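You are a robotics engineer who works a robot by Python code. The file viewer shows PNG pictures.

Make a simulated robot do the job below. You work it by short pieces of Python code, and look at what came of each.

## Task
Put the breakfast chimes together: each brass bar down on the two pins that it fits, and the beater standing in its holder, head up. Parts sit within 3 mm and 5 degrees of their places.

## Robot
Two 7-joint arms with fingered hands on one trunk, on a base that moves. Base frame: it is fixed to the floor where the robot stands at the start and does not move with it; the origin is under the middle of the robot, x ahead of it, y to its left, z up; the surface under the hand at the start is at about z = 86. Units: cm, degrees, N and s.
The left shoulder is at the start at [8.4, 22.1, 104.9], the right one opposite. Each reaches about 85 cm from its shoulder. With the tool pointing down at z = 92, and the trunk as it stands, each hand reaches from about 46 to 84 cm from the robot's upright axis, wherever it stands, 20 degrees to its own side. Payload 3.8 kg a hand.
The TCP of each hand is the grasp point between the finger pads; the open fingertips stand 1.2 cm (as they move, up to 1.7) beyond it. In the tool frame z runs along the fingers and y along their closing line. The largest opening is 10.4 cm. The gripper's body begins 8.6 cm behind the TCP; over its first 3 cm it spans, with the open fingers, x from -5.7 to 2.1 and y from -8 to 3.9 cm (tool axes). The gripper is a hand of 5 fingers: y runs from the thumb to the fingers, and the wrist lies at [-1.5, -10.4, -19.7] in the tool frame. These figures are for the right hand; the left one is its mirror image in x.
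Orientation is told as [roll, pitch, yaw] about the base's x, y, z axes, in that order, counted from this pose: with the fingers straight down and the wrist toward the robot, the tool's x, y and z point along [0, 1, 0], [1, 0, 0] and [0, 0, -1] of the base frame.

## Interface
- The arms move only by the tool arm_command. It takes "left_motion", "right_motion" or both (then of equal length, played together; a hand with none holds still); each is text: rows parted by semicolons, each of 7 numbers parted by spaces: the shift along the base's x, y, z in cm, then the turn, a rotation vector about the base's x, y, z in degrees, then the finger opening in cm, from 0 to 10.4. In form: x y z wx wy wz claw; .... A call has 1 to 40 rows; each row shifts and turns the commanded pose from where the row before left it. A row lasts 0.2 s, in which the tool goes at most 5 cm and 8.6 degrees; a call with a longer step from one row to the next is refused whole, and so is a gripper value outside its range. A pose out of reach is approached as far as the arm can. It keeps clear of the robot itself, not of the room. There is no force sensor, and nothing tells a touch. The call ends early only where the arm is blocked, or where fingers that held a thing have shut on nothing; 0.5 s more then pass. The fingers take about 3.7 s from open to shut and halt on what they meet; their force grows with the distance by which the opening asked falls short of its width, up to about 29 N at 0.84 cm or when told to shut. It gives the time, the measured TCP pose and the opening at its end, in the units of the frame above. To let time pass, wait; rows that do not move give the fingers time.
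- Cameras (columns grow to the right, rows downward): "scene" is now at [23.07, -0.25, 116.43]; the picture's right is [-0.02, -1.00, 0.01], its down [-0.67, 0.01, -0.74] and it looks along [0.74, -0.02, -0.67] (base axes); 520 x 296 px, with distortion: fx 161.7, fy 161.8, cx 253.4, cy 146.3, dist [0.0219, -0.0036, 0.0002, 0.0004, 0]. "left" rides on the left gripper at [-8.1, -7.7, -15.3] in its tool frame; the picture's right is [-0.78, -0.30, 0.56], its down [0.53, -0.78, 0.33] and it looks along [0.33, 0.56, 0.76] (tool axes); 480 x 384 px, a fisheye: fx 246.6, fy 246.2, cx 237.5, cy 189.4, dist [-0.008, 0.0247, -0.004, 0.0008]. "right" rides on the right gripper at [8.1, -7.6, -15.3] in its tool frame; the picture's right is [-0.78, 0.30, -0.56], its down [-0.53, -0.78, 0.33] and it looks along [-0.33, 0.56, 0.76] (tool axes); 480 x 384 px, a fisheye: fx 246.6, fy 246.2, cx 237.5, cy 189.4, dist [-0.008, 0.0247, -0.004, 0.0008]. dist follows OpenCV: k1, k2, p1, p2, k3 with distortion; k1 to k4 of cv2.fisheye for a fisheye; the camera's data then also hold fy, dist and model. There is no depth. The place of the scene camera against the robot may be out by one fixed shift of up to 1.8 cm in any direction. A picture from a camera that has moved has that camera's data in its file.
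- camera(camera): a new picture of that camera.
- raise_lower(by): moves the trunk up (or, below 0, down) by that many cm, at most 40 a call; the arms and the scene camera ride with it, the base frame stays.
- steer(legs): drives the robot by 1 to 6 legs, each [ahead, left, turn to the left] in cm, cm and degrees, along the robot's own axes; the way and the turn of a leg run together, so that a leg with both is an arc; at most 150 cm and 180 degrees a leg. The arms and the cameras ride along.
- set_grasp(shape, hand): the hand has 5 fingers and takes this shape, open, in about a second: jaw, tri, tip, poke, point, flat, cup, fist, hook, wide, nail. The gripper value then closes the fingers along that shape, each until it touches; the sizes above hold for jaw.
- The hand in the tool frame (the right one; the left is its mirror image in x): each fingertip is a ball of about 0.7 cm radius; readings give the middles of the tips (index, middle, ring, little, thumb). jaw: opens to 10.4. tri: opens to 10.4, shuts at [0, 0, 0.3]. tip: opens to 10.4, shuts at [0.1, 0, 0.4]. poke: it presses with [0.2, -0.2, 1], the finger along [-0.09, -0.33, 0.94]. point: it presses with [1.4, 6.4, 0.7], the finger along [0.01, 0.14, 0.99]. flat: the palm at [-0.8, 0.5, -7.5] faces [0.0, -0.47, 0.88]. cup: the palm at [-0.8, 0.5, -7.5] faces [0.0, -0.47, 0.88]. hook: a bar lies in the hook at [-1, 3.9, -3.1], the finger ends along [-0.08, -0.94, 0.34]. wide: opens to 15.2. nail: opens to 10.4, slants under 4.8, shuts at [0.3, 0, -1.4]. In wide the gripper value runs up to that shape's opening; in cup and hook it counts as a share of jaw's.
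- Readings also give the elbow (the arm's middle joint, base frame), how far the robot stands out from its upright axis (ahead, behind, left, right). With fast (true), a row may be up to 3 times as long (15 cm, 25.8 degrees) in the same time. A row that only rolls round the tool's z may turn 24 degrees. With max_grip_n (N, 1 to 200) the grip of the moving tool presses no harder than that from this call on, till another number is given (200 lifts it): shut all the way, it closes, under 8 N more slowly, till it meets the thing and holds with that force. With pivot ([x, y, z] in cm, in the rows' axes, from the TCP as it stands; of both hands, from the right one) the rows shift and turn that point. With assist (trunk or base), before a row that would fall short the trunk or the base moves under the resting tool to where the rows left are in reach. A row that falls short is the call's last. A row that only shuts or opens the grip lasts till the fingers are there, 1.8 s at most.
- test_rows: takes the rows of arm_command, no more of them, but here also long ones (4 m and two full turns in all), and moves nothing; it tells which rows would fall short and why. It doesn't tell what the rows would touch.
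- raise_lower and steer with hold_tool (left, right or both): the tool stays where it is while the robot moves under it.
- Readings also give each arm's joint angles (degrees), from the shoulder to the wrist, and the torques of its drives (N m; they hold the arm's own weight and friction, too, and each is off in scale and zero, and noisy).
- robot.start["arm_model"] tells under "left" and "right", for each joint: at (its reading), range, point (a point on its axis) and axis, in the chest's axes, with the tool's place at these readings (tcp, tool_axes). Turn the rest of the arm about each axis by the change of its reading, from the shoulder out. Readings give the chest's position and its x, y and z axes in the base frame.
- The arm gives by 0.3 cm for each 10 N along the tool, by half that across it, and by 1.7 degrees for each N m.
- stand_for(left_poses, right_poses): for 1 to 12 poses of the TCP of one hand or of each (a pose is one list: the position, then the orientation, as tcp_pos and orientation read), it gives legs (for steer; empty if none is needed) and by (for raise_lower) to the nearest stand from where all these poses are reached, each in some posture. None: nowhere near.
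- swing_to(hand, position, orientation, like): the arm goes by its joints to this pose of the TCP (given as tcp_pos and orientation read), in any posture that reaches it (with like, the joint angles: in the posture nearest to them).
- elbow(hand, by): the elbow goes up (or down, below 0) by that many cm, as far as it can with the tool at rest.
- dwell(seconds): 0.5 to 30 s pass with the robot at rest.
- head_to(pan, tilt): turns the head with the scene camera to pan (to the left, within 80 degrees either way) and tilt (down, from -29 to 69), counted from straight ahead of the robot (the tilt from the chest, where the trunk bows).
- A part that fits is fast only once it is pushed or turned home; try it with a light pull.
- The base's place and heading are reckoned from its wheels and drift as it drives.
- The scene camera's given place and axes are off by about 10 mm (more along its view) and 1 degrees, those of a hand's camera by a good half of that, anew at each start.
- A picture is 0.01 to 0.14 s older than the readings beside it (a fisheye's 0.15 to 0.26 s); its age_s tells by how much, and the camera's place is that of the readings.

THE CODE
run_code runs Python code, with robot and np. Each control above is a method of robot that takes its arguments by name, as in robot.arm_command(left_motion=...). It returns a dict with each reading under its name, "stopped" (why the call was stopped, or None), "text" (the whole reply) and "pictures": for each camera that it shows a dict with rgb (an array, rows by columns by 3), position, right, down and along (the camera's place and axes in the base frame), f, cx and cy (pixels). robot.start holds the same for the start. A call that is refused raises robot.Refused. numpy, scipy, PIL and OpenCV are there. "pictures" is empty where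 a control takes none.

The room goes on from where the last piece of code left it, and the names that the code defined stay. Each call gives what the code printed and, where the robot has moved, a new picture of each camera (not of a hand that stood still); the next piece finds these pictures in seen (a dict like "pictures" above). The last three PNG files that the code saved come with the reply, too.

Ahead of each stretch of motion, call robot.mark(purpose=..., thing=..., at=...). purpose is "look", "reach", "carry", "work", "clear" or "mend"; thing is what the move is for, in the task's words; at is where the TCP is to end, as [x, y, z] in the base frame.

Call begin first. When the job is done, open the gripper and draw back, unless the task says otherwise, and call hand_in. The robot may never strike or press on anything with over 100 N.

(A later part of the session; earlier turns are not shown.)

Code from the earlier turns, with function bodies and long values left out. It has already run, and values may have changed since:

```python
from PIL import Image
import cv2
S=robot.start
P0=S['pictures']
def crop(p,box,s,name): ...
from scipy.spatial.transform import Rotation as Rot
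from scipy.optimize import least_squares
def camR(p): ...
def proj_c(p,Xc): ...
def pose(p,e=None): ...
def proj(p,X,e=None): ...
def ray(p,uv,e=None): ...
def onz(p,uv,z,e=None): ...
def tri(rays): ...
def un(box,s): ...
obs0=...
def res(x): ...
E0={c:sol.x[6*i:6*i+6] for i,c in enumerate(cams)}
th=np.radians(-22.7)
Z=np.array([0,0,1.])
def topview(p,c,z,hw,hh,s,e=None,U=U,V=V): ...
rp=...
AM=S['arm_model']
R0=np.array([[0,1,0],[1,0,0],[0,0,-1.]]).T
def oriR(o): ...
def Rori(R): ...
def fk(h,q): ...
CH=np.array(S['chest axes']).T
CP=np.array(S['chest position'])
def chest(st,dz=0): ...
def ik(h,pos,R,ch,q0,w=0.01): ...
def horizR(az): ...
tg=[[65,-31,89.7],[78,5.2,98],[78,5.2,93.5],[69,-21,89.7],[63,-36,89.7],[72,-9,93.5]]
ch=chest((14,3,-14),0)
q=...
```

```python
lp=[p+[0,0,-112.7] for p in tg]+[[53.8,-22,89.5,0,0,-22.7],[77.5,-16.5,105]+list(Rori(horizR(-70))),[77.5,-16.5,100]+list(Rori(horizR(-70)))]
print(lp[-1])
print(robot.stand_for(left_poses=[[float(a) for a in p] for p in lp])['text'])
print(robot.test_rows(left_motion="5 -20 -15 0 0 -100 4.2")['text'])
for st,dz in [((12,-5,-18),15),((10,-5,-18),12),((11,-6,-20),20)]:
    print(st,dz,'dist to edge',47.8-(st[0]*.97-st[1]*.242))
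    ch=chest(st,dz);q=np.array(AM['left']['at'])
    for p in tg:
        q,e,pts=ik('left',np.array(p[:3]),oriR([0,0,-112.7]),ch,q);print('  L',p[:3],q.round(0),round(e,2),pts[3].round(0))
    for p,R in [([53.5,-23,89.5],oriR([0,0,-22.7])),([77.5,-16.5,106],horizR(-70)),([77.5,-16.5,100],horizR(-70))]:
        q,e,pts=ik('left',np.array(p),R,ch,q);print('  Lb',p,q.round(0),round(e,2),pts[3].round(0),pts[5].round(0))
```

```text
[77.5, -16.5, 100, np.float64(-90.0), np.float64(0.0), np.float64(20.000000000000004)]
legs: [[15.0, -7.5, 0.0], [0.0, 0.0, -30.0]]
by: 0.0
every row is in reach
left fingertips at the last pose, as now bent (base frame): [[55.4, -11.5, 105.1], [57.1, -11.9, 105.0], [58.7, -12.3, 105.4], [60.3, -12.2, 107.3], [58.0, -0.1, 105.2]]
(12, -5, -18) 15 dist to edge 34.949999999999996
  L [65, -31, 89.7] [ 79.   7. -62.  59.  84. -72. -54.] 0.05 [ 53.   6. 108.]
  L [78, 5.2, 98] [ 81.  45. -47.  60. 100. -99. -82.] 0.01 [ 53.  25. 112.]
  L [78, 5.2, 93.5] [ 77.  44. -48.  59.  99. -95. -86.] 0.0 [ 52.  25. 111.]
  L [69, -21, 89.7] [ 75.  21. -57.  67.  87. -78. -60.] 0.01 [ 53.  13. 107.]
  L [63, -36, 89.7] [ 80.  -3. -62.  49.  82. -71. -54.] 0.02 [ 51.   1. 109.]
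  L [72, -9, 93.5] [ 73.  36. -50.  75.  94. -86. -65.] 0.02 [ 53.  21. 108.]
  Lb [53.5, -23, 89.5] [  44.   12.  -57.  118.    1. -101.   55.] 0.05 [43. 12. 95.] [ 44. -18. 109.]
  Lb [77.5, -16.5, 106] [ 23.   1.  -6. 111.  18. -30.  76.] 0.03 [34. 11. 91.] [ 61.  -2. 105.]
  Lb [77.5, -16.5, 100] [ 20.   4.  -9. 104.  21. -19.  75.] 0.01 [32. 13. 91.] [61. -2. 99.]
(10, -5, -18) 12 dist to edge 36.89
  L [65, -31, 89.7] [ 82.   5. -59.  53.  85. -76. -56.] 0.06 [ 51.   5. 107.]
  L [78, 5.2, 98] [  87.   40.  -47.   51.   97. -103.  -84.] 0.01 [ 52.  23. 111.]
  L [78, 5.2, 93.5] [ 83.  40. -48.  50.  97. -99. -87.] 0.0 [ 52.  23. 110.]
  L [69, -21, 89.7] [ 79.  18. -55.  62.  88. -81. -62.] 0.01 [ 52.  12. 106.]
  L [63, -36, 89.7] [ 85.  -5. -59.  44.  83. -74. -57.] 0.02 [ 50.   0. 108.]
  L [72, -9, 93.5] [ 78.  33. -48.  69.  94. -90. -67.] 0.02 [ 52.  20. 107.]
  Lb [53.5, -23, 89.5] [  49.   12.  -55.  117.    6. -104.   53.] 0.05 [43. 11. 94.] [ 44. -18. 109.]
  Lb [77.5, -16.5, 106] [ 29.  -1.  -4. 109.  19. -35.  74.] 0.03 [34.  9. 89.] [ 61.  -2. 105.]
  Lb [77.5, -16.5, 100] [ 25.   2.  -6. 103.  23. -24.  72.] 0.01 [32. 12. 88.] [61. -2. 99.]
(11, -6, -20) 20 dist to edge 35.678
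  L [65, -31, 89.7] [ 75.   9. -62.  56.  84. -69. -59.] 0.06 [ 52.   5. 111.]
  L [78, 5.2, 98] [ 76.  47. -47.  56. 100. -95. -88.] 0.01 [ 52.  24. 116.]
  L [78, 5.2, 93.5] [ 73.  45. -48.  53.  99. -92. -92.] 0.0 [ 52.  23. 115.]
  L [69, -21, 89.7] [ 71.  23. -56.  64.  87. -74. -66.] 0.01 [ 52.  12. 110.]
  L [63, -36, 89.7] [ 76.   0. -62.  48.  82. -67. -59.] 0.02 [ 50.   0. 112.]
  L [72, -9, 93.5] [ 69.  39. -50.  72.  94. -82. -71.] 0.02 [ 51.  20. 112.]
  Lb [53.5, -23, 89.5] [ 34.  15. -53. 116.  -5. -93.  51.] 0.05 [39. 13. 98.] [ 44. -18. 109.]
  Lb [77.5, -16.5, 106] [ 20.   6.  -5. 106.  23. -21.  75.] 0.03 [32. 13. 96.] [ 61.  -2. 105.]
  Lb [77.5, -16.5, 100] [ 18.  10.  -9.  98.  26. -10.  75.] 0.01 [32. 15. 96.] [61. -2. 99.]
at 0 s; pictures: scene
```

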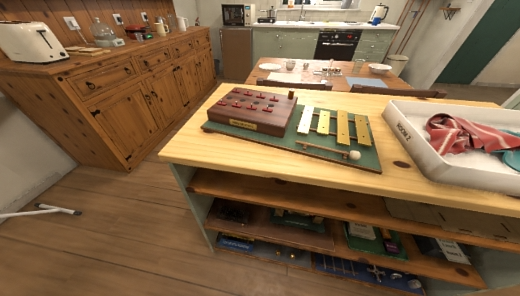

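```python
def show(r):
    for k in ['stopped','time_s','left_tcp_pos','left_orientation','left_grip_width','left_fingertips','left_joint angles','left_joint torques','left_elbow','right_tcp_pos','robot x, y, heading','chest position']:
        if k in r: print(k,r[k])
robot.mark(purpose='reach',thing='longest brass bar',at=[65,-31,90])
r=robot.steer(legs=[[12.4,-4.5,-22]]);show(r)
if not r['stopped']:
    r=robot.raise_lower(by=12,hold_tool='both');print(r['text'])
```

```text
stopped None
time_s 1.9
left_tcp_pos [64.69, -13.14, 120.43]
left_orientation [-0.1, 0.0, -22.3]
left_grip_width 10.37
left_fingertips [[-0.59, 5.78, 0.34], [1.08, 5.92, 0.45], [2.76, 5.94, 0.0], [4.3, 5.7, -1.86], [0.02, -5.9, 0.12]]
left_joint angles [127.1, 32.9, -55.4, 87.8, 75.0, -115.2, 47.7]
left_joint torques [12.8, -1.71, 4.98, -1.62, -0.28, 0.65, 0.05]
left_elbow [54.35, 14.53, 116.17]
right_tcp_pos [44.12, -52.05, 121.66]
robot x, y, heading [11.27, -6.85, -22.1]
chest position [15.36, -8.4, 105.93]
time_s: 4.4
left_tcp_pos: [64.66, -13.32, 120.3]
left_orientation: [-0.1, 0.1, -22.2]
left_grip_width: 10.37
left_shape: jaw
left_fingertips: [[-0.59, 5.78, 0.34], [1.08, 5.92, 0.45], [2.76, 5.94, 0.0], [4.3, 5.7, -1.86], [0.02, -5.9, 0.12]]
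left_joint angles: [103.6, 42.0, -62.8, 101.6, 70.2, -100.3, 52.6]
left_joint torques: [14.73, -0.43, 6.6, -1.26, -0.34, 0.54, 0.06]
left_elbow: [51.19, 20.06, 122.94]
right_tcp_pos: [44.11, -52.18, 121.34]
right_orientation: [0.0, 0.1, -22.1]
right_grip_width: 10.37
right_shape: jaw
right_fingertips: [[0.62, 5.82, 0.23], [-1.11, 5.88, 0.4], [-2.79, 5.89, -0.05], [-4.34, 5.68, -1.95], [-0.03, -5.87, 0.31]]
right_joint angles: [107.6, 68.9, -63.9, 108.2, -97.6, 95.1, -143.1]
right_joint torques: [8.23, -1.45, 7.97, -1.28, -0.36, -0.74, -0.05]
right_elbow: [8.15, -57.47, 122.49]
trunk travel left (down, up): [-25.9, 19.7]
robot x, y, heading: [11.26, -6.84, -22.0]
stands out: [59.7, 38.1, 47.4, 55.7]
chest position: [11.36, -6.85, 118.89]
chest axes: [[0.9214, -0.3748, -0.1028], [0.3768, 0.9263, 0.0001], [0.0952, -0.0388, 0.9947]]
head pan, tilt: [-1.2, 26.8]
at 4 s; pictures: scene, right, left
```

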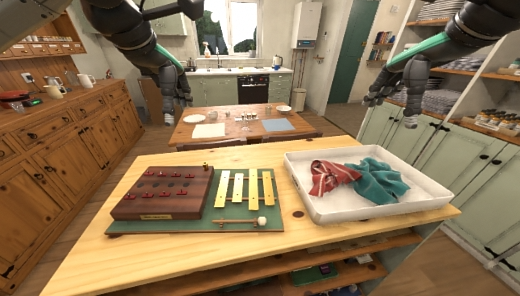

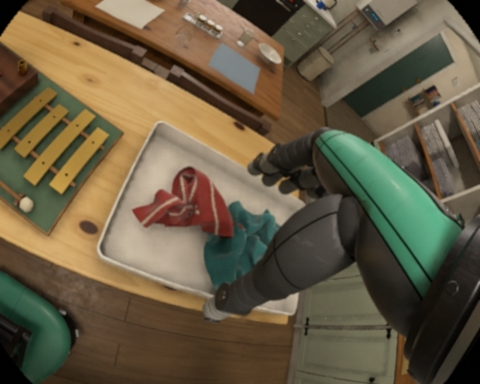

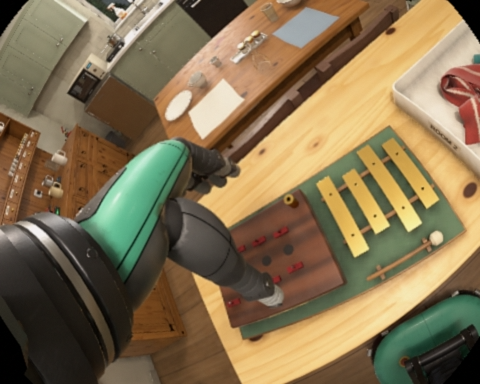

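```python
views=[]
cur=r
def keep(r,tag,pics=None):
    global cur
    cur=r
    if pics is None:
        pics={c:robot.camera(camera=c)['pictures'][c] for c in ['left','scene']}
    views.append(dict(tag=tag,pics=pics,pos=np.array(r['left_tcp_pos']),ori=np.array(r['left_orientation']),tips=np.array(r['left_fingertips']),w=r['left_grip_width'],r={k:v for k,v in r.items() if k!='pictures'}))
    return views[-1]
keep(r,'stand',dict(seen))
def fmt(rows): return '; '.join(' '.join('%.3f'%a for a in row) for row in rows)
def path_rows(wps,p0=None,R0_=None,g0=None,step=3.5,rstep=7.5,ease=True):
    # wps: list of (pos,R,grip); piecewise path, resampled with soft start and stop
    p=np.array(cur['left_tcp_pos'] if p0 is None else p0,float);R=oriR(cur['left_orientation']) if R0_ is None else R0_
    segs=[]
    for w in wps:
        q=np.array(w[0],float);Q=w[1];st=w[3] if len(w)>3 else step
        rv=Rot.from_matrix(Q@R.T).as_rotvec()
        L=max(np.linalg.norm(q-p)/st,np.degrees(np.linalg.norm(rv))/rstep,1e-3)
        segs.append((p,q,R,rv,w[2],L));p=q;R=Q
    T=sum(s[5] for s in segs)
    n=max(1,int(np.ceil(T+(1 if ease and T>1 else 0))))
    wt=np.ones(n)
    if ease and n>2: wt[0]=wt[-1]=.5
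    ts=np.cumsum(wt)/wt.sum()*T
    rows=[];pp=segs[0][0];Rp=segs[0][2]
    for t in ts:
        for s in segs:
            if t<=s[5]+1e-6 or s is segs[-1]: break
            t-=s[5]
        a=min(1,t/s[5]);pn=s[0]+(s[1]-s[0])*a;Rn=Rot.from_rotvec(s[3]*a).as_matrix()@s[2]
        rows.append(list(pn-pp)+list(np.degrees(Rot.from_matrix(Rn@Rp.T).as_rotvec()))+[s[4]]);pp=pn;Rp=Rn
    return rows
def go(wps,tag,grip_n=None,**k):
    rows=path_rows(wps,**k)
    kw={} if grip_n is None else dict(max_grip_n=grip_n)
    r=robot.arm_command(left_motion=fmt(rows),**kw);print(len(rows),'rows');show(r);keep(r,tag);return r
RB=oriR([0,0,-112.7])
wps=[([65,-31,89.7],RB,4.2),([78,5.2,99],RB,4.2),([78,5.2,93],RB,4.2),([63,-36,97],RB,4.2),([63,-36,89.5],RB,4.2),([72,-9,97],RB,4.2),([53.8,-22,96],oriR([0,0,-22.7]),3),([53.8,-22,89.5],oriR([0,0,-22.7]),3),([58,-22,102],oriR([0,0,-22.7]),3),([77.5,-16.5,106],horizR(-70),3),([77.5,-16.5,100],horizR(-70),3)]
t=robot.test_rows(left_motion=fmt(path_rows(wps,step=12,rstep=25,ease=False)))['text'];print(t)
ch=(np.array(r['chest axes']).T,np.array(r['chest position']));q=np.array(r['left_joint angles'])
for p,R,g in wps:
    q,e,pts=ik('left',np.array(p),R,ch,q);print(p,q.round(0),round(e,2),pts[3].round(0))
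if t.startswith('every'):
    r=go([([65,-21,106],oriR([0,0,-75]),4.2)],'in1')
```

```text
every row is in reach
left fingertips at the last pose, as now bent (base frame): [[83.1, -14.8, 100.7], [83.2, -14.8, 99.0], [83.2, -14.4, 97.3], [82.2, -12.7, 95.8], [72.1, -18.7, 100.1]]
[65, -31, 89.7] [ 73.   9. -59.  50.  87. -75. -60.] 0.08 [ 50.   4. 109.]
[78, 5.2, 99] [  81.   42.  -49.   41.   97. -103.  -90.] 0.02 [ 51.  20. 114.]
[78, 5.2, 93] [ 75.  41. -49.  39.  97. -98. -95.] 0.0 [ 51.  20. 112.]
[63, -36, 97] [ 81.   1. -58.  44.  87. -78. -55.] 0.02 [ 49.  -1. 113.]
[63, -36, 89.5] [ 76.  -1. -59.  39.  85. -73. -61.] 0.01 [ 48.  -1. 110.]
[72, -9, 97] [ 72.  38. -49.  65.  96. -92. -69.] 0.02 [ 51.  18. 110.]
[53.8, -22, 96] [  46.   18.  -48.  121.   15. -108.   53.] 0.05 [44. 11. 98.]
[53.8, -22, 89.5] [ 39.  21. -52. 118.  10. -99.  56.] 0.0 [42. 13. 96.]
[58, -22, 102] [  55.   16.  -42.  115.   21. -111.   48.] 0.01 [ 47.   9. 101.]
[77.5, -16.5, 106] [ 20.  -4.   5. 105.  27. -34.  62.] 0.03 [32.  7. 91.]
[77.5, -16.5, 100] [ 16.   1.   2.  99.  34. -23.  58.] 0.01 [31.  9. 90.]
9 rows
stopped None
time_s 6.7
left_tcp_pos [65.07, -20.99, 106.06]
left_orientation [-0.1, -0.3, -74.9]
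left_grip_width 4.21
left_fingertips [[-0.62, 2.9, 0.3], [1.11, 2.83, 0.45], [2.67, 2.92, -0.03], [4.17, 3.06, -1.22], [-0.06, -2.82, 0.26]]
left_joint angles [85.0, 39.1, -63.5, 93.1, 83.5, -72.5, -2.2]
left_joint torques [16.21, -0.71, 7.09, -0.13, 0.15, 0.74, 0.0]
left_elbow [51.64, 18.17, 115.16]
right_tcp_pos [44.18, -52.25, 121.5]
robot x, y, heading [11.27, -6.84, -22.0]
chest position [11.29, -6.81, 118.82]
at 7 s; pictures: scene, left
```

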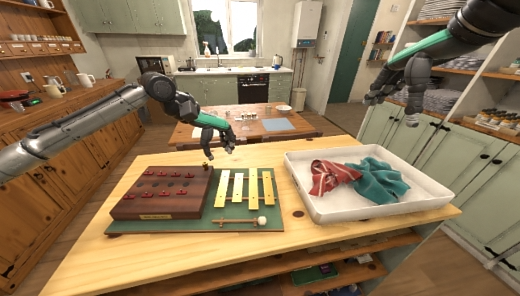

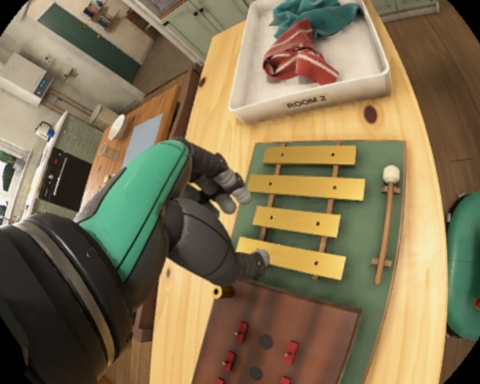

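```python
p=views[-1]['pics']['left']
for uv in [(269,184),(336,186)]: print(onz(p,uv,89.05),onz(p,uv,89.05,E0['left']))
r=go([([65,-31,96],RB,4.2)],'in2')
crop(views[-1]['pics']['left'],(120,90,480,384),3.5,'a.png')
crop(views[-2]['pics']['left'],(160,120,430,384),4,'b.png')
```

```text
[ 69.14 -33.82  89.05] [ 69.51 -33.74  89.05]
[ 58.94 -29.74  89.05] [ 59.12 -29.59  89.05]
7 rows
stopped None
time_s 8.5
left_tcp_pos [65.05, -30.94, 96.16]
left_orientation [0.1, 0.1, -112.9]
left_grip_width 4.21
left_fingertips [[-0.62, 2.9, 0.3], [1.11, 2.83, 0.45], [2.67, 2.92, -0.03], [4.17, 3.06, -1.22], [0.01, -2.85, 0.28]]
left_joint angles [81.5, 11.1, -64.4, 51.8, 95.0, -77.0, -56.5]
left_joint torques [18.34, -1.82, 5.87, 1.54, 0.65, 0.52, 0.01]
left_elbow [50.85, 4.57, 112.34]
right_tcp_pos [44.16, -52.28, 121.47]
robot x, y, heading [11.26, -6.84, -22.0]
chest position [11.27, -6.84, 118.82]
at 9 s; pictures: scene, left, a.png, b.png
```

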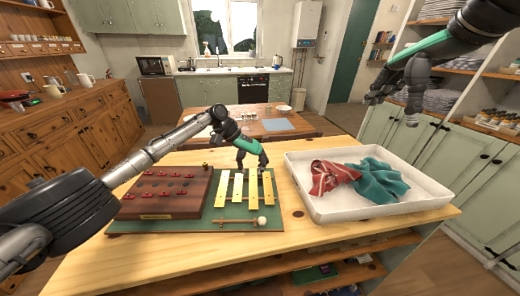

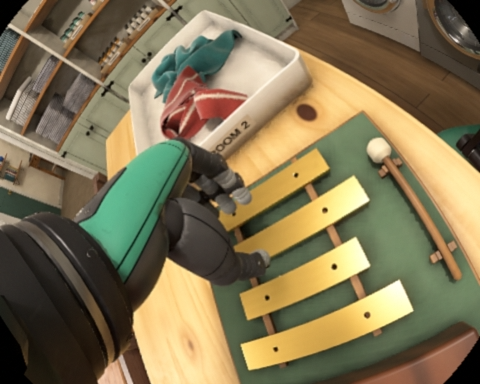

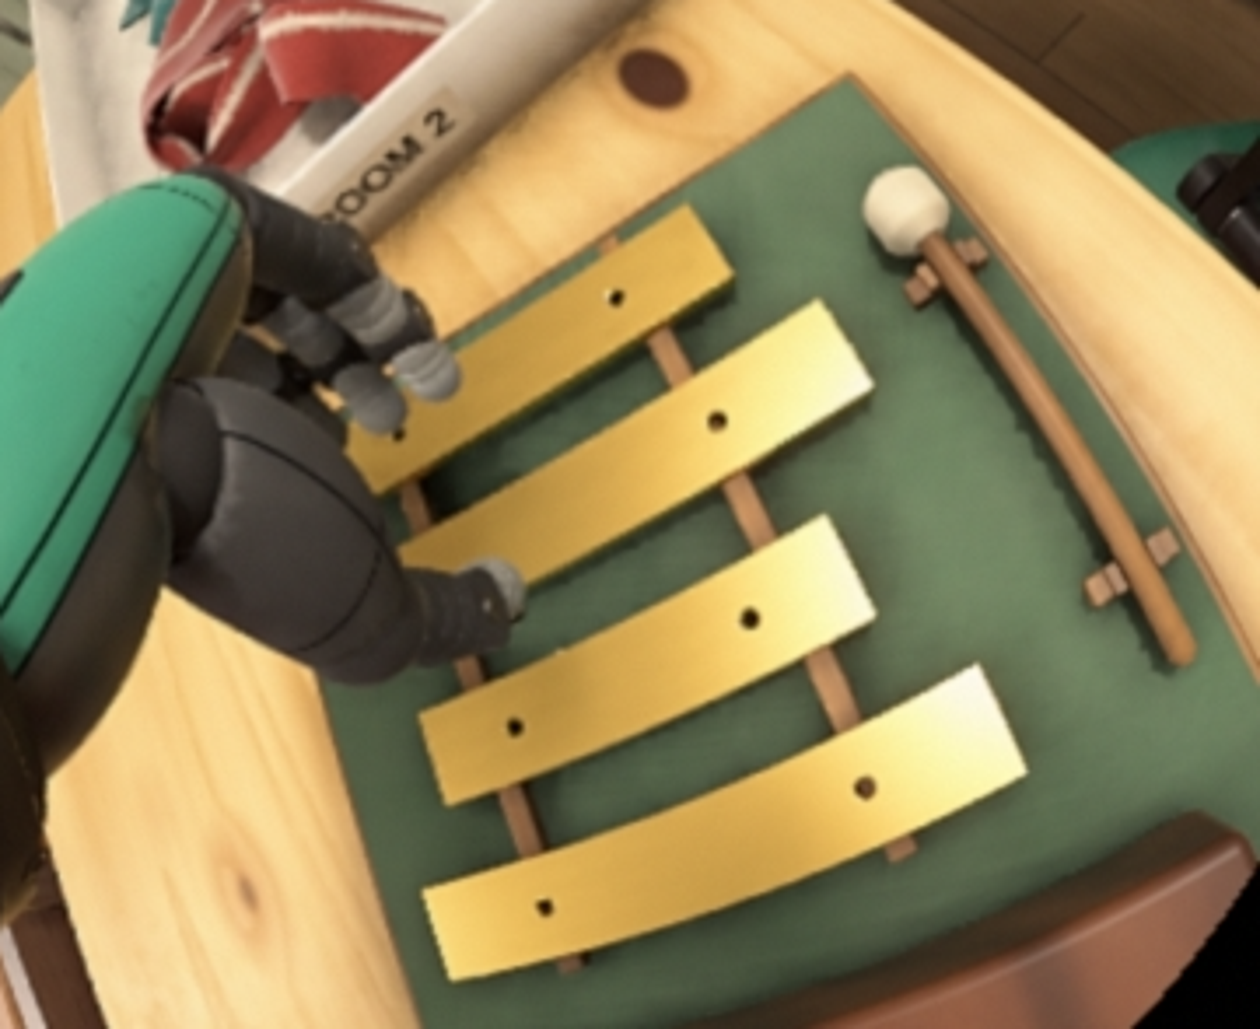

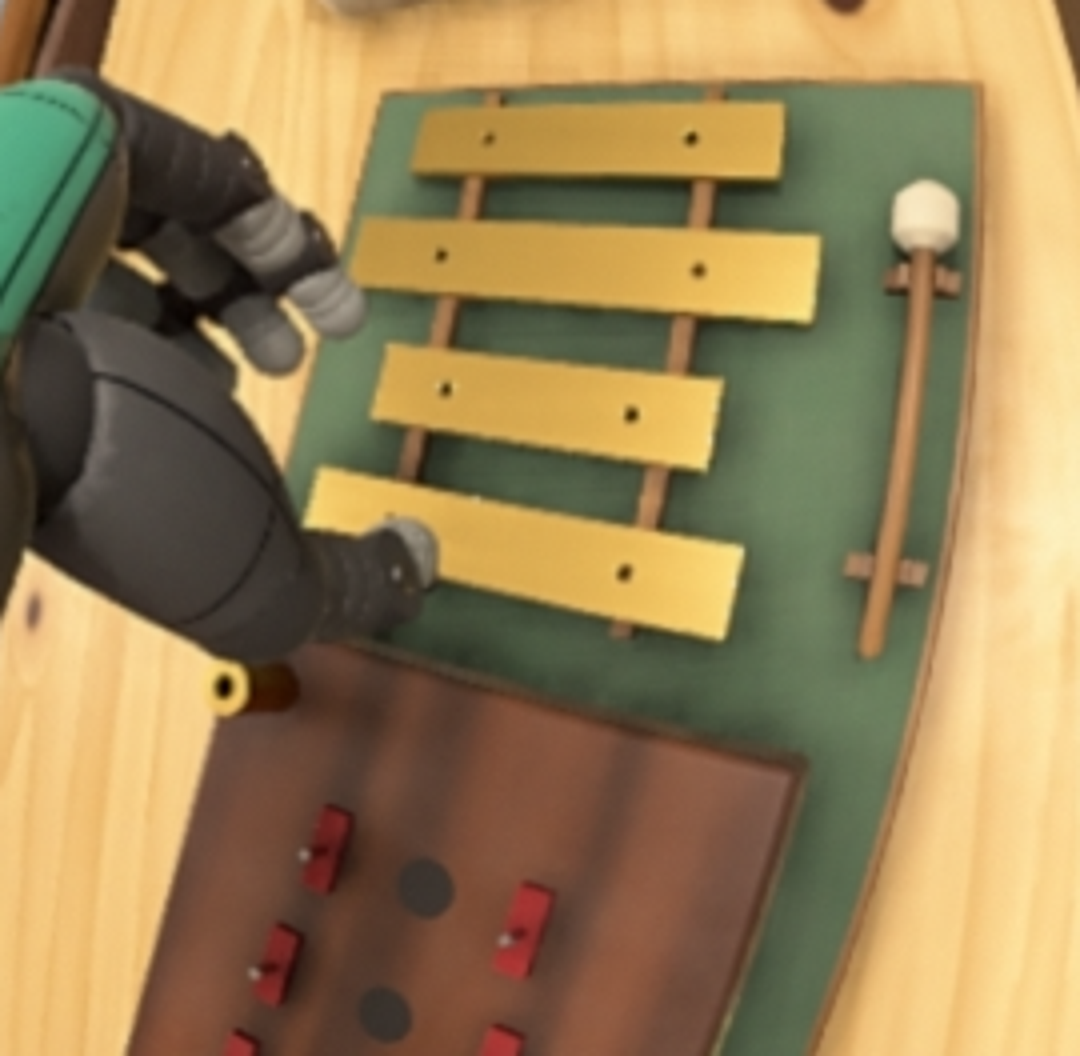

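```python
from scipy.ndimage import map_coordinates, gaussian_filter1d
u1=un((160,120),4);u2=un((120,90),3.5)
# hand-picked points for initial BA
pt={'in1':{'Df':u1(489,138),'Dn':u1(691,138),'Cf':u1(441,255),'Cn':u1(699,270),'Bf':u1(446,388),'Bn':u1(631,414),'An':u1(625,572),'hold':u1(225,687),'d4':u1(426,887),'d3':u1(385,1014)},
    'in2':{'Dn':u2(615,297),'Cn':u2(717,420),'Bf':u2(515,727),'Bn':u2(750,618),'An':u2(866,787),'Af':u2(545,907)}}
par=dict(x=64.3,y=-31.4,z=89.05,yaw=-22.5,pb=5.52,w=3.3,LA=17.6,LB=14.1,LC=19.8,LD=16.1,k=.552,rh=.28,
         ub=0.,v4=23.0,pp=5.11,zb=3.0,rd=1.03,hp=.5,pw=3.1,pl=1.1,hu=7.9,hv=18.2,hz=6.1,hr=.5,hR=.95)
def BF(q):
    return Rot.from_euler('z',q['yaw'],degrees=True).as_matrix(),np.array([q['x'],q['y'],q['z']])
BV={'A':2,'B':1,'C':0,'D':-1};SLOT={'C':3,'A':2,'D':1,'B':0}
def rect(c,a,b,step=.6,m=.35,sides='all'):
    P=[];N=[]
    su=np.linspace(-1,1,step[0])*(a-m) if isinstance(step,tuple) else None
    sv=np.linspace(-1,1,step[1])*(b-m)
    for s in (1,-1):
        for t in su: P.append([t,s*b,0]);N.append([0,s,0])
        for t in sv: P.append([s*a,t,0]);N.append([s,0,0])
    return np.array(P)+c,np.array(N,float)
def circ(c,r,n):
    a=np.arange(n)*2*np.pi/n;N=np.stack([np.cos(a),np.sin(a),0*a],1);return N*r+c,N
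def bar_prims(q,b):
    L=q['L'+b]
    return [('bar',)+rect(np.zeros(3),L/2,q['w']/2,(26,6))]+[('hole',)+circ(np.array([s*L*q['k']/2,0,0]),q['rh'],8) for s in (1,-1)]
def prims(q,bars='ABCD',slots='ABCD',holder=True):
    out=[]
    for b in bars:
        out+=[(c,P+[0,BV[b]*q['pb'],0],N) for c,P,N in bar_prims(q,b)]
    for b in slots:
        c=np.array([q['ub'],q['v4']+SLOT[b]*q['pp'],q['zb']])
        out.append(('disc',)+circ(c,q['rd'],20))
    if holder: out.append(('hin',)+circ(np.array([q['hu'],q['hv'],q['hz']]),q['hr'],10))
    R,t=BF(q)
    cl=np.concatenate([[c]*len(P) for c,P,N in out]);P=np.concatenate([o[1] for o in out]);N=np.concatenate([o[2] for o in out])
    return cl,P@R.T+t,N@R.T
def detect(p,e,cl,P,N,rng=3,mask=None):
    a=proj(p,P,e);T=np.cross(N,Z) if N.shape[1]==3 else N[:,3:];N=N[:,:3]
    tt=proj(p,P+.02*T,e)-a;n=np.stack([tt[:,1],-tt[:,0]],1);n/=np.linalg.norm(n,axis=1)[:,None]
    n*=np.sign(((proj(p,P+.02*N,e)-a)*n).sum(1))[:,None]
    im=p['rgb'].astype(float);H,Wd=im.shape[:2]
    s=np.arange(-rng-2,rng+2.01,.2);xy=a[:,None]+n[:,None]*s[None,:,None]
    C=np.stack([map_coordinates(im[...,k],[xy[...,1],xy[...,0]],order=3,mode='nearest') for k in range(3)],-1)
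    idx=[];Q=[]
    for i in range(len(P)):
        if not(4<a[i,0]<Wd-5 and 4<a[i,1]<H-5): continue
        if mask is not None and mask[int(a[i,1]),int(a[i,0])]: continue
        c=cl[i];f=C[i,:,0]
        sg=-1 if c in('bar','hout') else 1
        g=sg*gaussian_filter1d(f,2,order=1)*5
        j=10+np.argmax(g[10:-10])
        if j<=10 or j>=len(s)-11: continue
        if g[j]<{'bar':28,'hole':25,'disc':6,'hin':30,'hout':25}[c]: continue
        ins=C[i,j-9];ou=C[i,j+9]
        br=ins if sg<0 else ou
        if c in('bar','hole','hin','hout') and not(br[0]>130 and br[1]>.7*br[0] and (br[0]-br[2]>45 or br[0]>240)): continue
        if c=='disc' and not(ou[0]-ou[1]>12 and abs(ins[0]-ins[1])<22): continue
        d=.5*(g[j-1]-g[j+1])/(g[j-1]-2*g[j]+g[j+1])
        idx.append(i);Q.append(a[i]+n[i]*(s[j]+.2*d))
    idx=np.array(idx,int);return idx,np.array(Q).reshape(-1,2),n[idx]
def mpt(q,k):
    R,t=BF(q)
    if k=='hold': X=[q['hu'],q['hv'],q['hz']]
    elif k[0]=='d': X=[q['ub'],q['v4']+(4-int(k[1]))*q['pp'],q['zb']]
    else: X=[(1 if k[1]=='f' else -1)*q['L'+k[0]]*q['k']/2,BV[k[0]]*q['pb'],0]
    return R@np.array(X)+t
VW={v['tag']:v for v in views}
def f(x):
    q=dict(par,x=x[6],y=x[7],z=x[8],yaw=x[9]);r=[]
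    for t in pt:
        for k,uv in pt[t].items(): r+=list((proj(VW[t]['pics']['left'],mpt(q,k),x[:6])[0]-uv)/.7)
    return np.r_[r,x[:6]/.5]
s=least_squares(f,np.r_[np.zeros(6),64.3,-31.4,89,-22.5]);print(s.x,np.abs(s.fun).max())
par.update(x=s.x[6],y=s.x[7],z=s.x[8],yaw=s.x[9]);eL=s.x[:6]
def overlay(p,pts,box,sc,name,pts2=None):
    im=np.array(Image.fromarray(p['rgb']).crop(box).resize((int((box[2]-box[0])*sc),int((box[3]-box[1])*sc)),Image.BICUBIC))
    for ps,col in ((pts,(0,0,255)),(pts2,(0,255,255))):
        if ps is None: continue
        for a in ps: cv2.circle(im,(int(round(((a[0]-box[0]+.5)*sc-.5)*16)),int(round(((a[1]-box[1]+.5)*sc-.5)*16))),24,col,-1,cv2.LINE_AA,4)
    Image.fromarray(im).save(name)
cl,P,N=prims(par)
for t,n,box in (('stand','a.png',(200,110,480,350)),('in2','b.png',(160,100,480,384))):
    p=VW[t]['pics']['left'];v=VW[t]
    overlay(p,proj(p,P,eL),box,4,n,proj(p,v['tips']@oriR(v['ori']).T+v['pos'],eL))
for v in views:
    p=v['pics']['left'];R=oriR(v['ori']);print(R.T@(p['position']-v['pos']),np.degrees(Rot.from_matrix(R.T@camR(p)).as_rotvec()))
```

```text
[  0.12  -0.97   0.34  -1.2    0.36   0.71  64.03 -32.2   87.57 -21.67] 7.055248801997323
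[ -8.17  -7.59 -15.17] [ -38.87  -38.37 -143.54]
[ -8.21  -7.66 -15.36] [ -38.79  -38.38 -143.44]
[ -8.04  -7.71 -15.22] [ -38.43  -38.4  -143.56]
at 9 s; pictures: a.png, b.png
```

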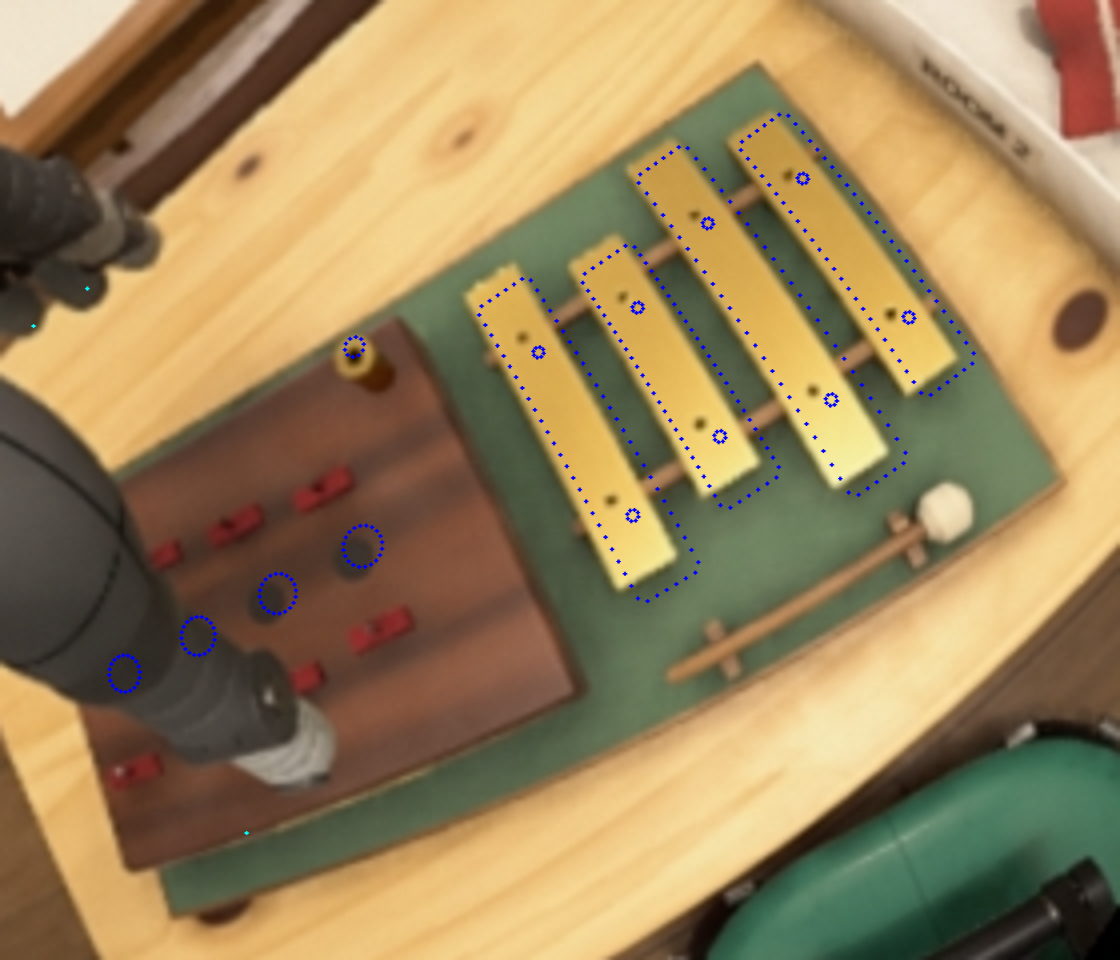

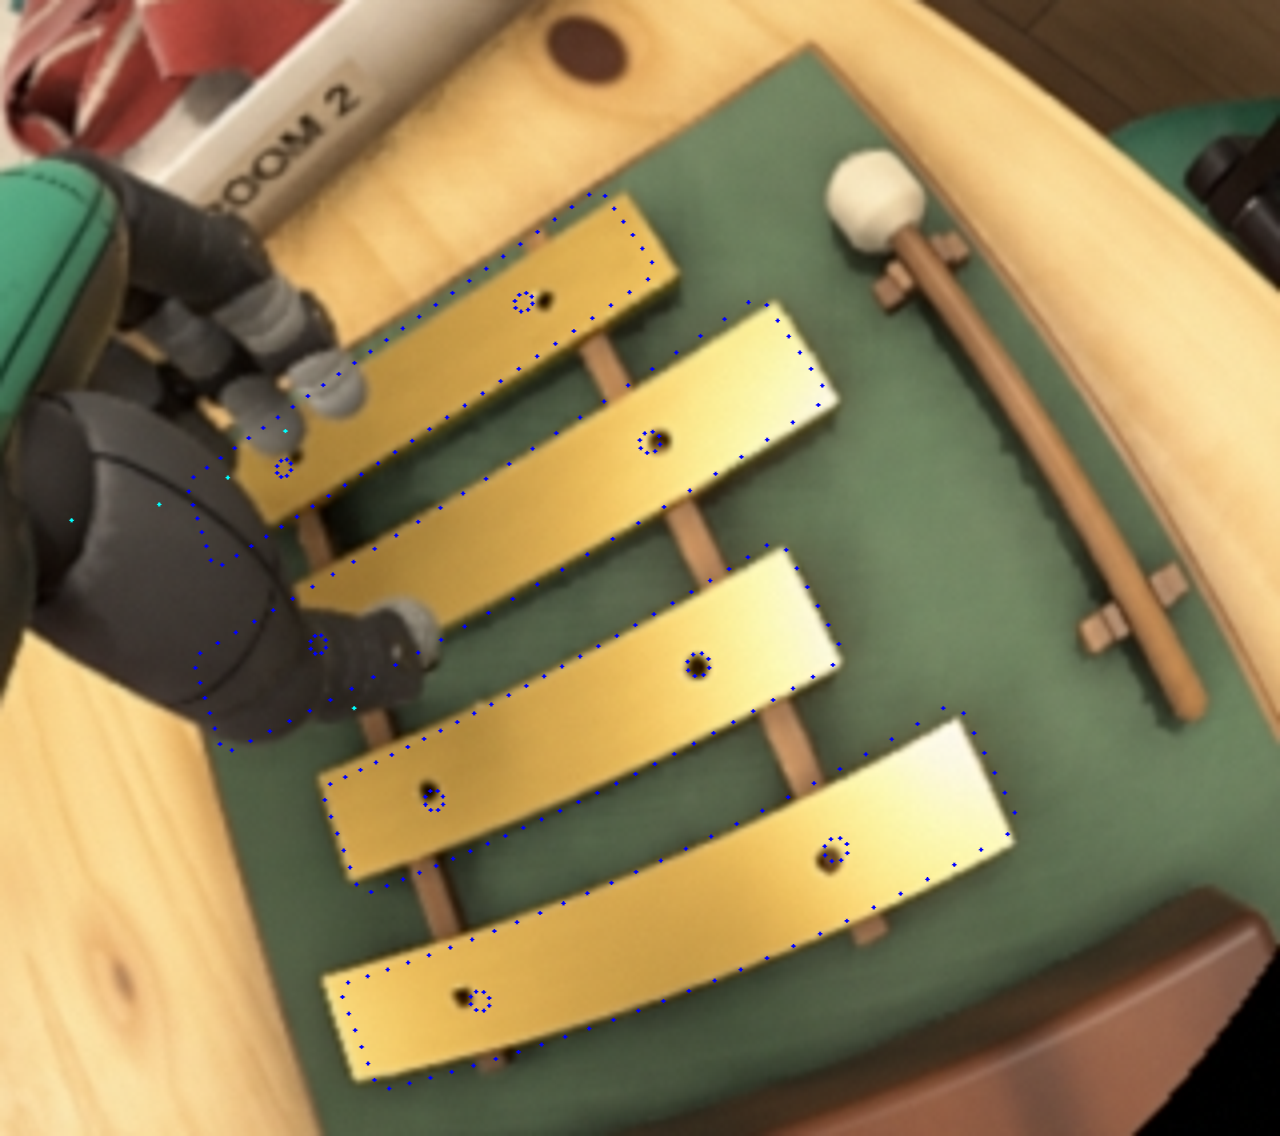

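```python
par.update(ub=-2.0,v4=23.08,hu=5.93)
s=least_squares(f,np.r_[np.zeros(6),64.3,-31.4,89,-22.5]);print(s.x,np.abs(s.fun).max())
par.update(x=s.x[6],y=s.x[7],z=s.x[8],yaw=s.x[9]);eL=s.x[:6]
# free pose per picture (PnP on edges) + shared model; scale fixed later by the arm's readings
def pnp_pts(p,ob,e0=np.zeros(6)):
    return least_squares(lambda e:np.r_[np.concatenate([proj(p,mpt(par,k),e)[0]-uv for k,uv in ob.items()]),.1*e],e0).x
def pnp_edges(p,e,cl,P,N,mask=None,rngs=(3,2,1.6),pw=.05):
    e0=e.copy()
    for rg in rngs:
        idx,Q,n=detect(p,e,cl,P,N,rg,mask)
        s=least_squares(lambda e:np.r_[((proj(p,P[idx],e)-Q)*n).sum(1),pw*(e-e0)],e,loss='soft_l1',f_scale=.2);e=s.x
    return e,len(idx),np.median(np.abs(s.fun))
pics={'s_l':P0['left'],'s_r':P0['right'],'stand':VW['stand']['pics']['left'],'in1':VW['in1']['pics']['left'],'in2':VW['in2']['pics']['left'],'s_s':P0['scene']}
EE={}
for t,c in (('s_l','left'),('s_r','right'),('s_s','scene')):
    EE[t]=pnp_pts(pics[t],{k:o[c] for k,o in obs0.items() if c in o and (k[0] in 'dABCD' or k=='hold')})
cl,P,N=prims(par)
for t in pics:
    EE[t],n,m=pnp_edges(pics[t],EE.get(t,eL),cl,P,N);print(t,EE[t],n,m)
free=['w','LA','LB','LC','LD','k','rh','ub','v4','pp','zb','rd','hu','hv','hz','hr']
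def ba(tags,free,kw={}):
    D={}
    for t in tags:
        cl,P,N=prims(par,**kw.get(t,{}));D[t]=detect(pics[t],EE[t],cl,P,N,1.6)
    def g(x):
        q=dict(par,**dict(zip(free,x)));r=[];cache={}
        for i,t in enumerate(tags):
            key=str(kw.get(t,{}))
            if key not in cache: cache[key]=prims(q,**kw.get(t,{}))
            cl,P,N=cache[key]
            e=x[len(free)+7*i:][:7];idx,Q,n=D[t]
            r.append(((proj(pics[t],P[idx],e[:6])-Q)*n).sum(1)+e[6]*(cl[idx]=='bar'));r.append([e[6]])
        return np.concatenate(r)
    s=least_squares(g,np.r_[[par[k] for k in free],np.concatenate([np.r_[EE[t],0] for t in tags])],loss='soft_l1',f_scale=.2,x_scale='jac')
    par.update(zip(free,s.x))
    for i,t in enumerate(tags): EE[t]=s.x[len(free)+7*i:][:6]
    return s
for it in range(3): s=ba(list(pics),free)
print({k:round(float(v),3) for k,v in par.items()});print(s.x[len(free):].reshape(-1,7),np.median(np.abs(s.fun)))
```

```text
[ -0.25   0.35   0.02  -0.17   0.2   -0.02  64.64 -31.83  87.83 -23.6 ] 2.059472028242015
s_l [0.44 0.4  0.43 0.8  0.52 0.52] 305 0.09646628114294277
s_r [-0.37  0.29  1.95 -1.13  0.09  0.32] 404 0.19469838132537226
stand [-1.19  0.85  0.63  0.29  1.89 -0.25] 370 0.203453128317637
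in1 [-0.58  1.04  0.12  0.79  0.73 -0.32] 327 0.25243035122499713
in2 [ 0.03  0.74 -0.39  0.69 -0.85 -0.69] 267 0.3361764455853328
s_s [ 1.39 -0.46 -0.09 -0.35  1.35  0.84] 298 0.13307965062405874
{'x': 64.637, 'y': -31.833, 'z': 87.827, 'yaw': -23.599, 'pb': 5.52, 'w': 3.12, 'LA': 17.518, 'LB': 13.898, 'LC': 19.722, 'LD': 16.126, 'k': 0.554, 'rh': 0.253, 'ub': -2.036, 'v4': 23.086, 'pp': 5.09, 'zb': 3.022, 'rd': 1.041, 'hp': 0.5, 'pw': 3.1, 'pl': 1.1, 'hu': 5.816, 'hv': 18.21, 'hz': 6.24, 'hr': 0.363, 'hR': 0.95}
[[ 0.5   0.45  0.48  0.83  0.53  0.45  0.28]
 [-0.72  0.46  1.84 -0.94  0.46  0.34  0.37]
 [-1.03  1.02  0.55  0.47  1.69 -0.33  0.28]
 [-0.51  0.97  0.12  0.7   0.65 -0.3   0.29]
 [ 0.13  0.77 -0.34  0.75 -1.02 -0.64  0.31]
 [ 1.38 -0.26 -0.1  -0.16  1.34  0.81  0.24]] 0.14066286480787368
at 9 s; pictures: none, as the robot has not moved
```

```python
def cam_in_board(t):
    R,tt=pose(pics[t],EE[t]);Rb,tb=BF(par);return Rb.T@R,Rb.T@(tt-tb)
# nominal mount from all readings
ms=[]
allv=[dict(pos=np.array(S['left_tcp_pos']),ori=S['left_orientation'],pics=P0,tag='s_l')]+views
for v in allv:
    p=v['pics']['left'];R=oriR(v['ori']);ms.append(Rot.from_matrix(R.T@camR(p)))
Rm=Rot.concatenate(ms).mean().as_matrix();tm=np.array([-8.1,-7.68,-15.28]);print(Rm.T.round(3).tolist())
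def toolpose(v):
    p=v['pics']['left'];R1=oriR(v['ori']);R2=camR(p)@Rm.T
    return R1,v['pos'],R2,p['position']-R2@tm
for v in allv:
    R1,p1,R2,p2=toolpose(v);print(v['tag'],p1,p2,Rori(R1),Rori(R2))
for i in range(3):
    c=robot.camera(camera='left');p=c['pictures']['left'];print([k for k in c],p['position'],p['along'].tolist())
CB={t:cam_in_board(t) for t in pics}
def handeye(tags,tipobs=None,verbose=True):
    def g(x):
        e=x[:6];Rb=Rot.from_euler('xyz',[x[11],x[12],x[9]],degrees=True).as_matrix();tb=x[6:9];sc=x[10];r=[]
        Rc=Rm@Rot.from_rotvec(np.radians(e[3:])).as_matrix();tc=tm+Rm@e[:3]
        for t in tags:
            R,tt=CB[t];Rt=Rb@R@Rc.T;pt_=Rb@tt*sc+tb-Rt@tc
            R1,p1,R2,p2=toolpose(VW[t])
            for Ri,pi in ((R1,p1),(R2,p2)):
                r+=list((pt_-pi)/.08)+list(np.degrees(Rot.from_matrix(Rt@Ri.T).as_rotvec())/.2)
        if tipobs:
            for X,uv,sg in tipobs: r+=list((proj_c(pics['in1'],(np.array(X)-tc)@Rc)[0]-uv)/sg)
        return np.r_[r,e/[.4,.4,.6,.5,.5,.5],x[11:13]/.15]
    s=least_squares(g,np.r_[np.zeros(6),64.3,-31.4,88.5,-23,1,0,0])
    if verbose: print(s.x.round(3).tolist());print(np.sqrt(np.diag(np.linalg.inv(s.jac.T@s.jac))));print(s.fun[:12*len(tags)].reshape(-1,12),s.fun[12*len(tags):])
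    return s.x
hx=handeye(['stand','in1','in2'])
v=VW['in2'];p=pics['in2']
def mount(e): return Rm@Rot.from_rotvec(np.radians(e[3:6])).as_matrix(),tm+Rm@e[:3]
def tproj(X,e):
    Rc,tc=mount(e);return proj_c(pics['in1'],(np.atleast_2d(X)-tc)@Rc)
def balls(tips,e,r=.7):
    Rc,tc=mount(e);o=[]
    for X in tips:
        d=X-tc;d/=np.linalg.norm(d);a=np.cross(d,Z);a/=np.linalg.norm(a);b=np.cross(d,a)
        o+=[X]+[X+r*(a*np.cos(t)+b*np.sin(t)) for t in np.arange(24)*np.pi/12]
    return tproj(np.array(o),e)
overlay(p,balls(v['tips'],hx),(190,150,290,290),8,'a.png',balls(v['tips'],np.zeros(6)))
```

```text
[[-0.775, -0.297, 0.558], [0.536, -0.777, 0.331], [0.335, 0.555, 0.761]]
s_l [ 52.02  14.05 120.35] [ 52.1   14.06 120.35] [0.  0.1 0. ] [-0.11  0.03  0.1 ]
stand [ 64.66 -13.32 120.3 ] [ 64.73 -13.37 120.21] [ -0.1   0.1 -22.2] [  0.04   0.09 -22.14]
in1 [ 65.07 -20.99 106.06] [ 64.99 -21.04 106.15] [ -0.1  -0.3 -74.9] [  0.03  -0.29 -74.97]
in2 [ 65.05 -30.94  96.16] [ 65.07 -30.91  96.07] [   0.1    0.1 -112.9] [  -0.05    0.17 -112.99]
['stopped', 'text', 'taken', 'pictures'] [ 60.61 -20.72 111.38] [0.0916, -0.6399, -0.7631]
['stopped', 'text', 'taken', 'pictures'] [ 60.61 -20.72 111.38] [0.0916, -0.6399, -0.7631]
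['stopped', 'text', 'taken', 'pictures'] [ 60.61 -20.72 111.38] [0.0916, -0.6399, -0.7631]
[-0.297, 0.414, 0.043, 0.156, 0.374, 0.126, 64.658, -32.18, 87.261, -23.722, 1.016, 0.863, 0.004]
[0.28 0.17 0.38 0.27 0.18 0.35 0.11 0.11 0.5  0.45 0.   0.1  0.1 ]
[[ 0.09  0.11 -0.53 -1.16  2.07 -1.63 -0.75  0.79  0.56 -1.78  2.36 -1.91]
 [-0.34 -1.33  0.78  1.39  0.1  -1.3   0.64 -0.72 -0.38  1.19  0.7  -0.97]
 [ 0.32  0.78 -0.78 -3.12 -0.52  2.48  0.05  0.38  0.34 -3.72 -1.07  2.95]] [-0.74  1.04  0.07  0.31  0.75  0.25  5.76  0.03]
at 9 s; pictures: a.png
```

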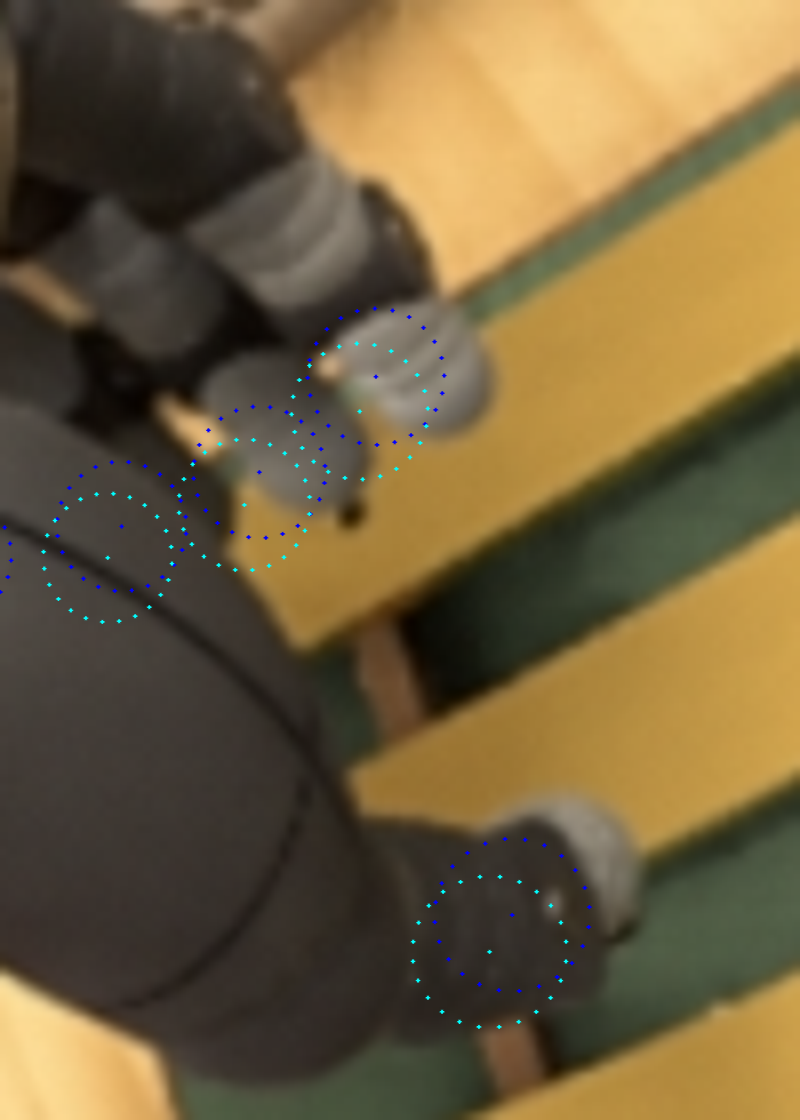

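```python
t2=VW['in2']['tips'];t0=VW['stand']['tips']
tipobs=[(t2[0],(243,196),1.5),(t2[1],(227,205.8),1.5),(t2[4],(260.2,257.6),1.5),(t0[0],(230.9,168.4),1.5),(t0[1],(217.6,178.4),1.5),(t0[4],(273.4,296.6),1.5)]
def handeye(tags,tipobs=None,verbose=True,st=1.):
    def g(x):
        e=x[:6];Rb=Rot.from_euler('xyz',[x[11],x[12],x[9]],degrees=True).as_matrix();tb=x[6:9];sc=x[10];r=[]
        Rc,tc=mount(e)
        for t in tags:
            R,tt=CB[t];Rt=Rb@R@Rc.T;pt_=Rb@tt*sc+tb-Rt@tc
            R1,p1,R2,p2=toolpose(VW[t])
            for Ri,pi in ((R1,p1),(R2,p2)):
                r+=list((pt_-pi)/.08)+list(np.degrees(Rot.from_matrix(Rt@Ri.T).as_rotvec())/.2)
        if tipobs:
            for X,uv,sg in tipobs: r+=list((proj_c(pics['in1'],(np.array(X)-tc)@Rc)[0]-uv)/sg)
        return np.r_[r,e/[.4,.4,.6,.5,.5,.5],x[11:13]/st]
    s=least_squares(g,np.r_[np.zeros(6),64.3,-31.4,88.5,-23,1,0,0])
    if verbose: print(s.x.round(3).tolist());print(np.sqrt(np.diag(np.linalg.inv(s.jac.T@s.jac))));print(s.fun[:12*len(tags)].reshape(-1,12),s.fun[12*len(tags):])
    return s.x
hx=handeye(['stand','in1','in2'],tipobs)
hx0=handeye(['stand','in1','in2'],None)
# board's up vector as seen from each picture
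for t in pics:
    R,tt=CB[t];Rw=camR(pics[t])
    if t not in('s_r','s_s'): Rw=Rw@Rot.from_rotvec(np.radians(hx[3:6])).as_matrix()
    print(t,Rot.from_matrix(Rw@R.T).as_euler('xyz',degrees=True),pics[t]['position'][2]-tt[2]*hx[10])
# residual map
cl,P,N=prims(par)
for t,nm in (('in2','a.png'),('in1','b.png')):
    idx,Q,n=detect(pics[t],EE[t],cl,P,N,1.6);a=proj(pics[t],P[idx],EE[t]);rr=((a-Q)*n).sum(1)+.3*(cl[idx]=='bar')
    overlay(pics[t],a,(200,130,430,384),5,nm,a-n*rr[:,None]*8)
```

```text
[-0.577, 0.233, -0.715, -0.61, -0.086, -0.19, 64.895, -31.674, 88.095, -22.866, 1.013, 1.434, -0.18]
[0.06 0.08 0.12 0.2  0.13 0.24 0.08 0.1  0.18 0.29 0.   0.13 0.13]
[[ 0.96 -0.22 -0.19 -1.28 -0.26 -1.43  0.11  0.46  0.91 -1.9   0.03 -1.71]
 [-0.57 -2.18  0.9   1.95 -0.2  -1.11  0.41 -1.57 -0.27  1.75  0.4  -0.78]
 [-0.32  1.96 -1.24 -1.19 -0.17  2.66 -0.59  1.55 -0.12 -1.79 -0.72  3.12]] [-0.87 -0.54  0.31  0.52 -1.48  1.59  0.85  1.42  0.85  0.84 -1.92  0.56 -1.44  0.58 -1.19 -1.22 -0.17 -0.38  1.43 -0.18]
[-0.16, 0.287, -0.089, -0.216, 0.302, 0.413, 64.575, -31.849, 87.437, -23.709, 1.01, 1.475, -0.001]
[0.28 0.17 0.38 0.27 0.18 0.35 0.12 0.12 0.5  0.45 0.   0.13 0.13]
[[-0.16  0.1  -0.5  -0.54 -0.15 -1.61 -1.    0.78  0.59 -1.15  0.14 -1.89]
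 [ 0.17 -1.64  0.97  2.09 -0.02 -1.28  1.14 -1.03 -0.19  1.89  0.58 -0.96]
 [ 0.07  1.1  -0.99 -1.3   0.39  2.48 -0.21  0.69  0.12 -1.9  -0.17  2.95]] [-0.4   0.72 -0.15 -0.43  0.6   0.83  1.47 -0.  ]
s_l [  0.28   0.74 -22.11] 88.0136918404661
s_r [  0.56  -0.16 -22.66] 89.18070573074402
stand [  1.79  -0.04 -22.52] 87.39963520018232
in1 [  1.14  -0.39 -22.71] 87.52793536967813
in2 [  1.71   0.09 -23.49] 87.5956682437577
s_s [  0.33  -0.03 -22.06] 87.19128399444884
at 9 s; pictures: a.png, b.png
```

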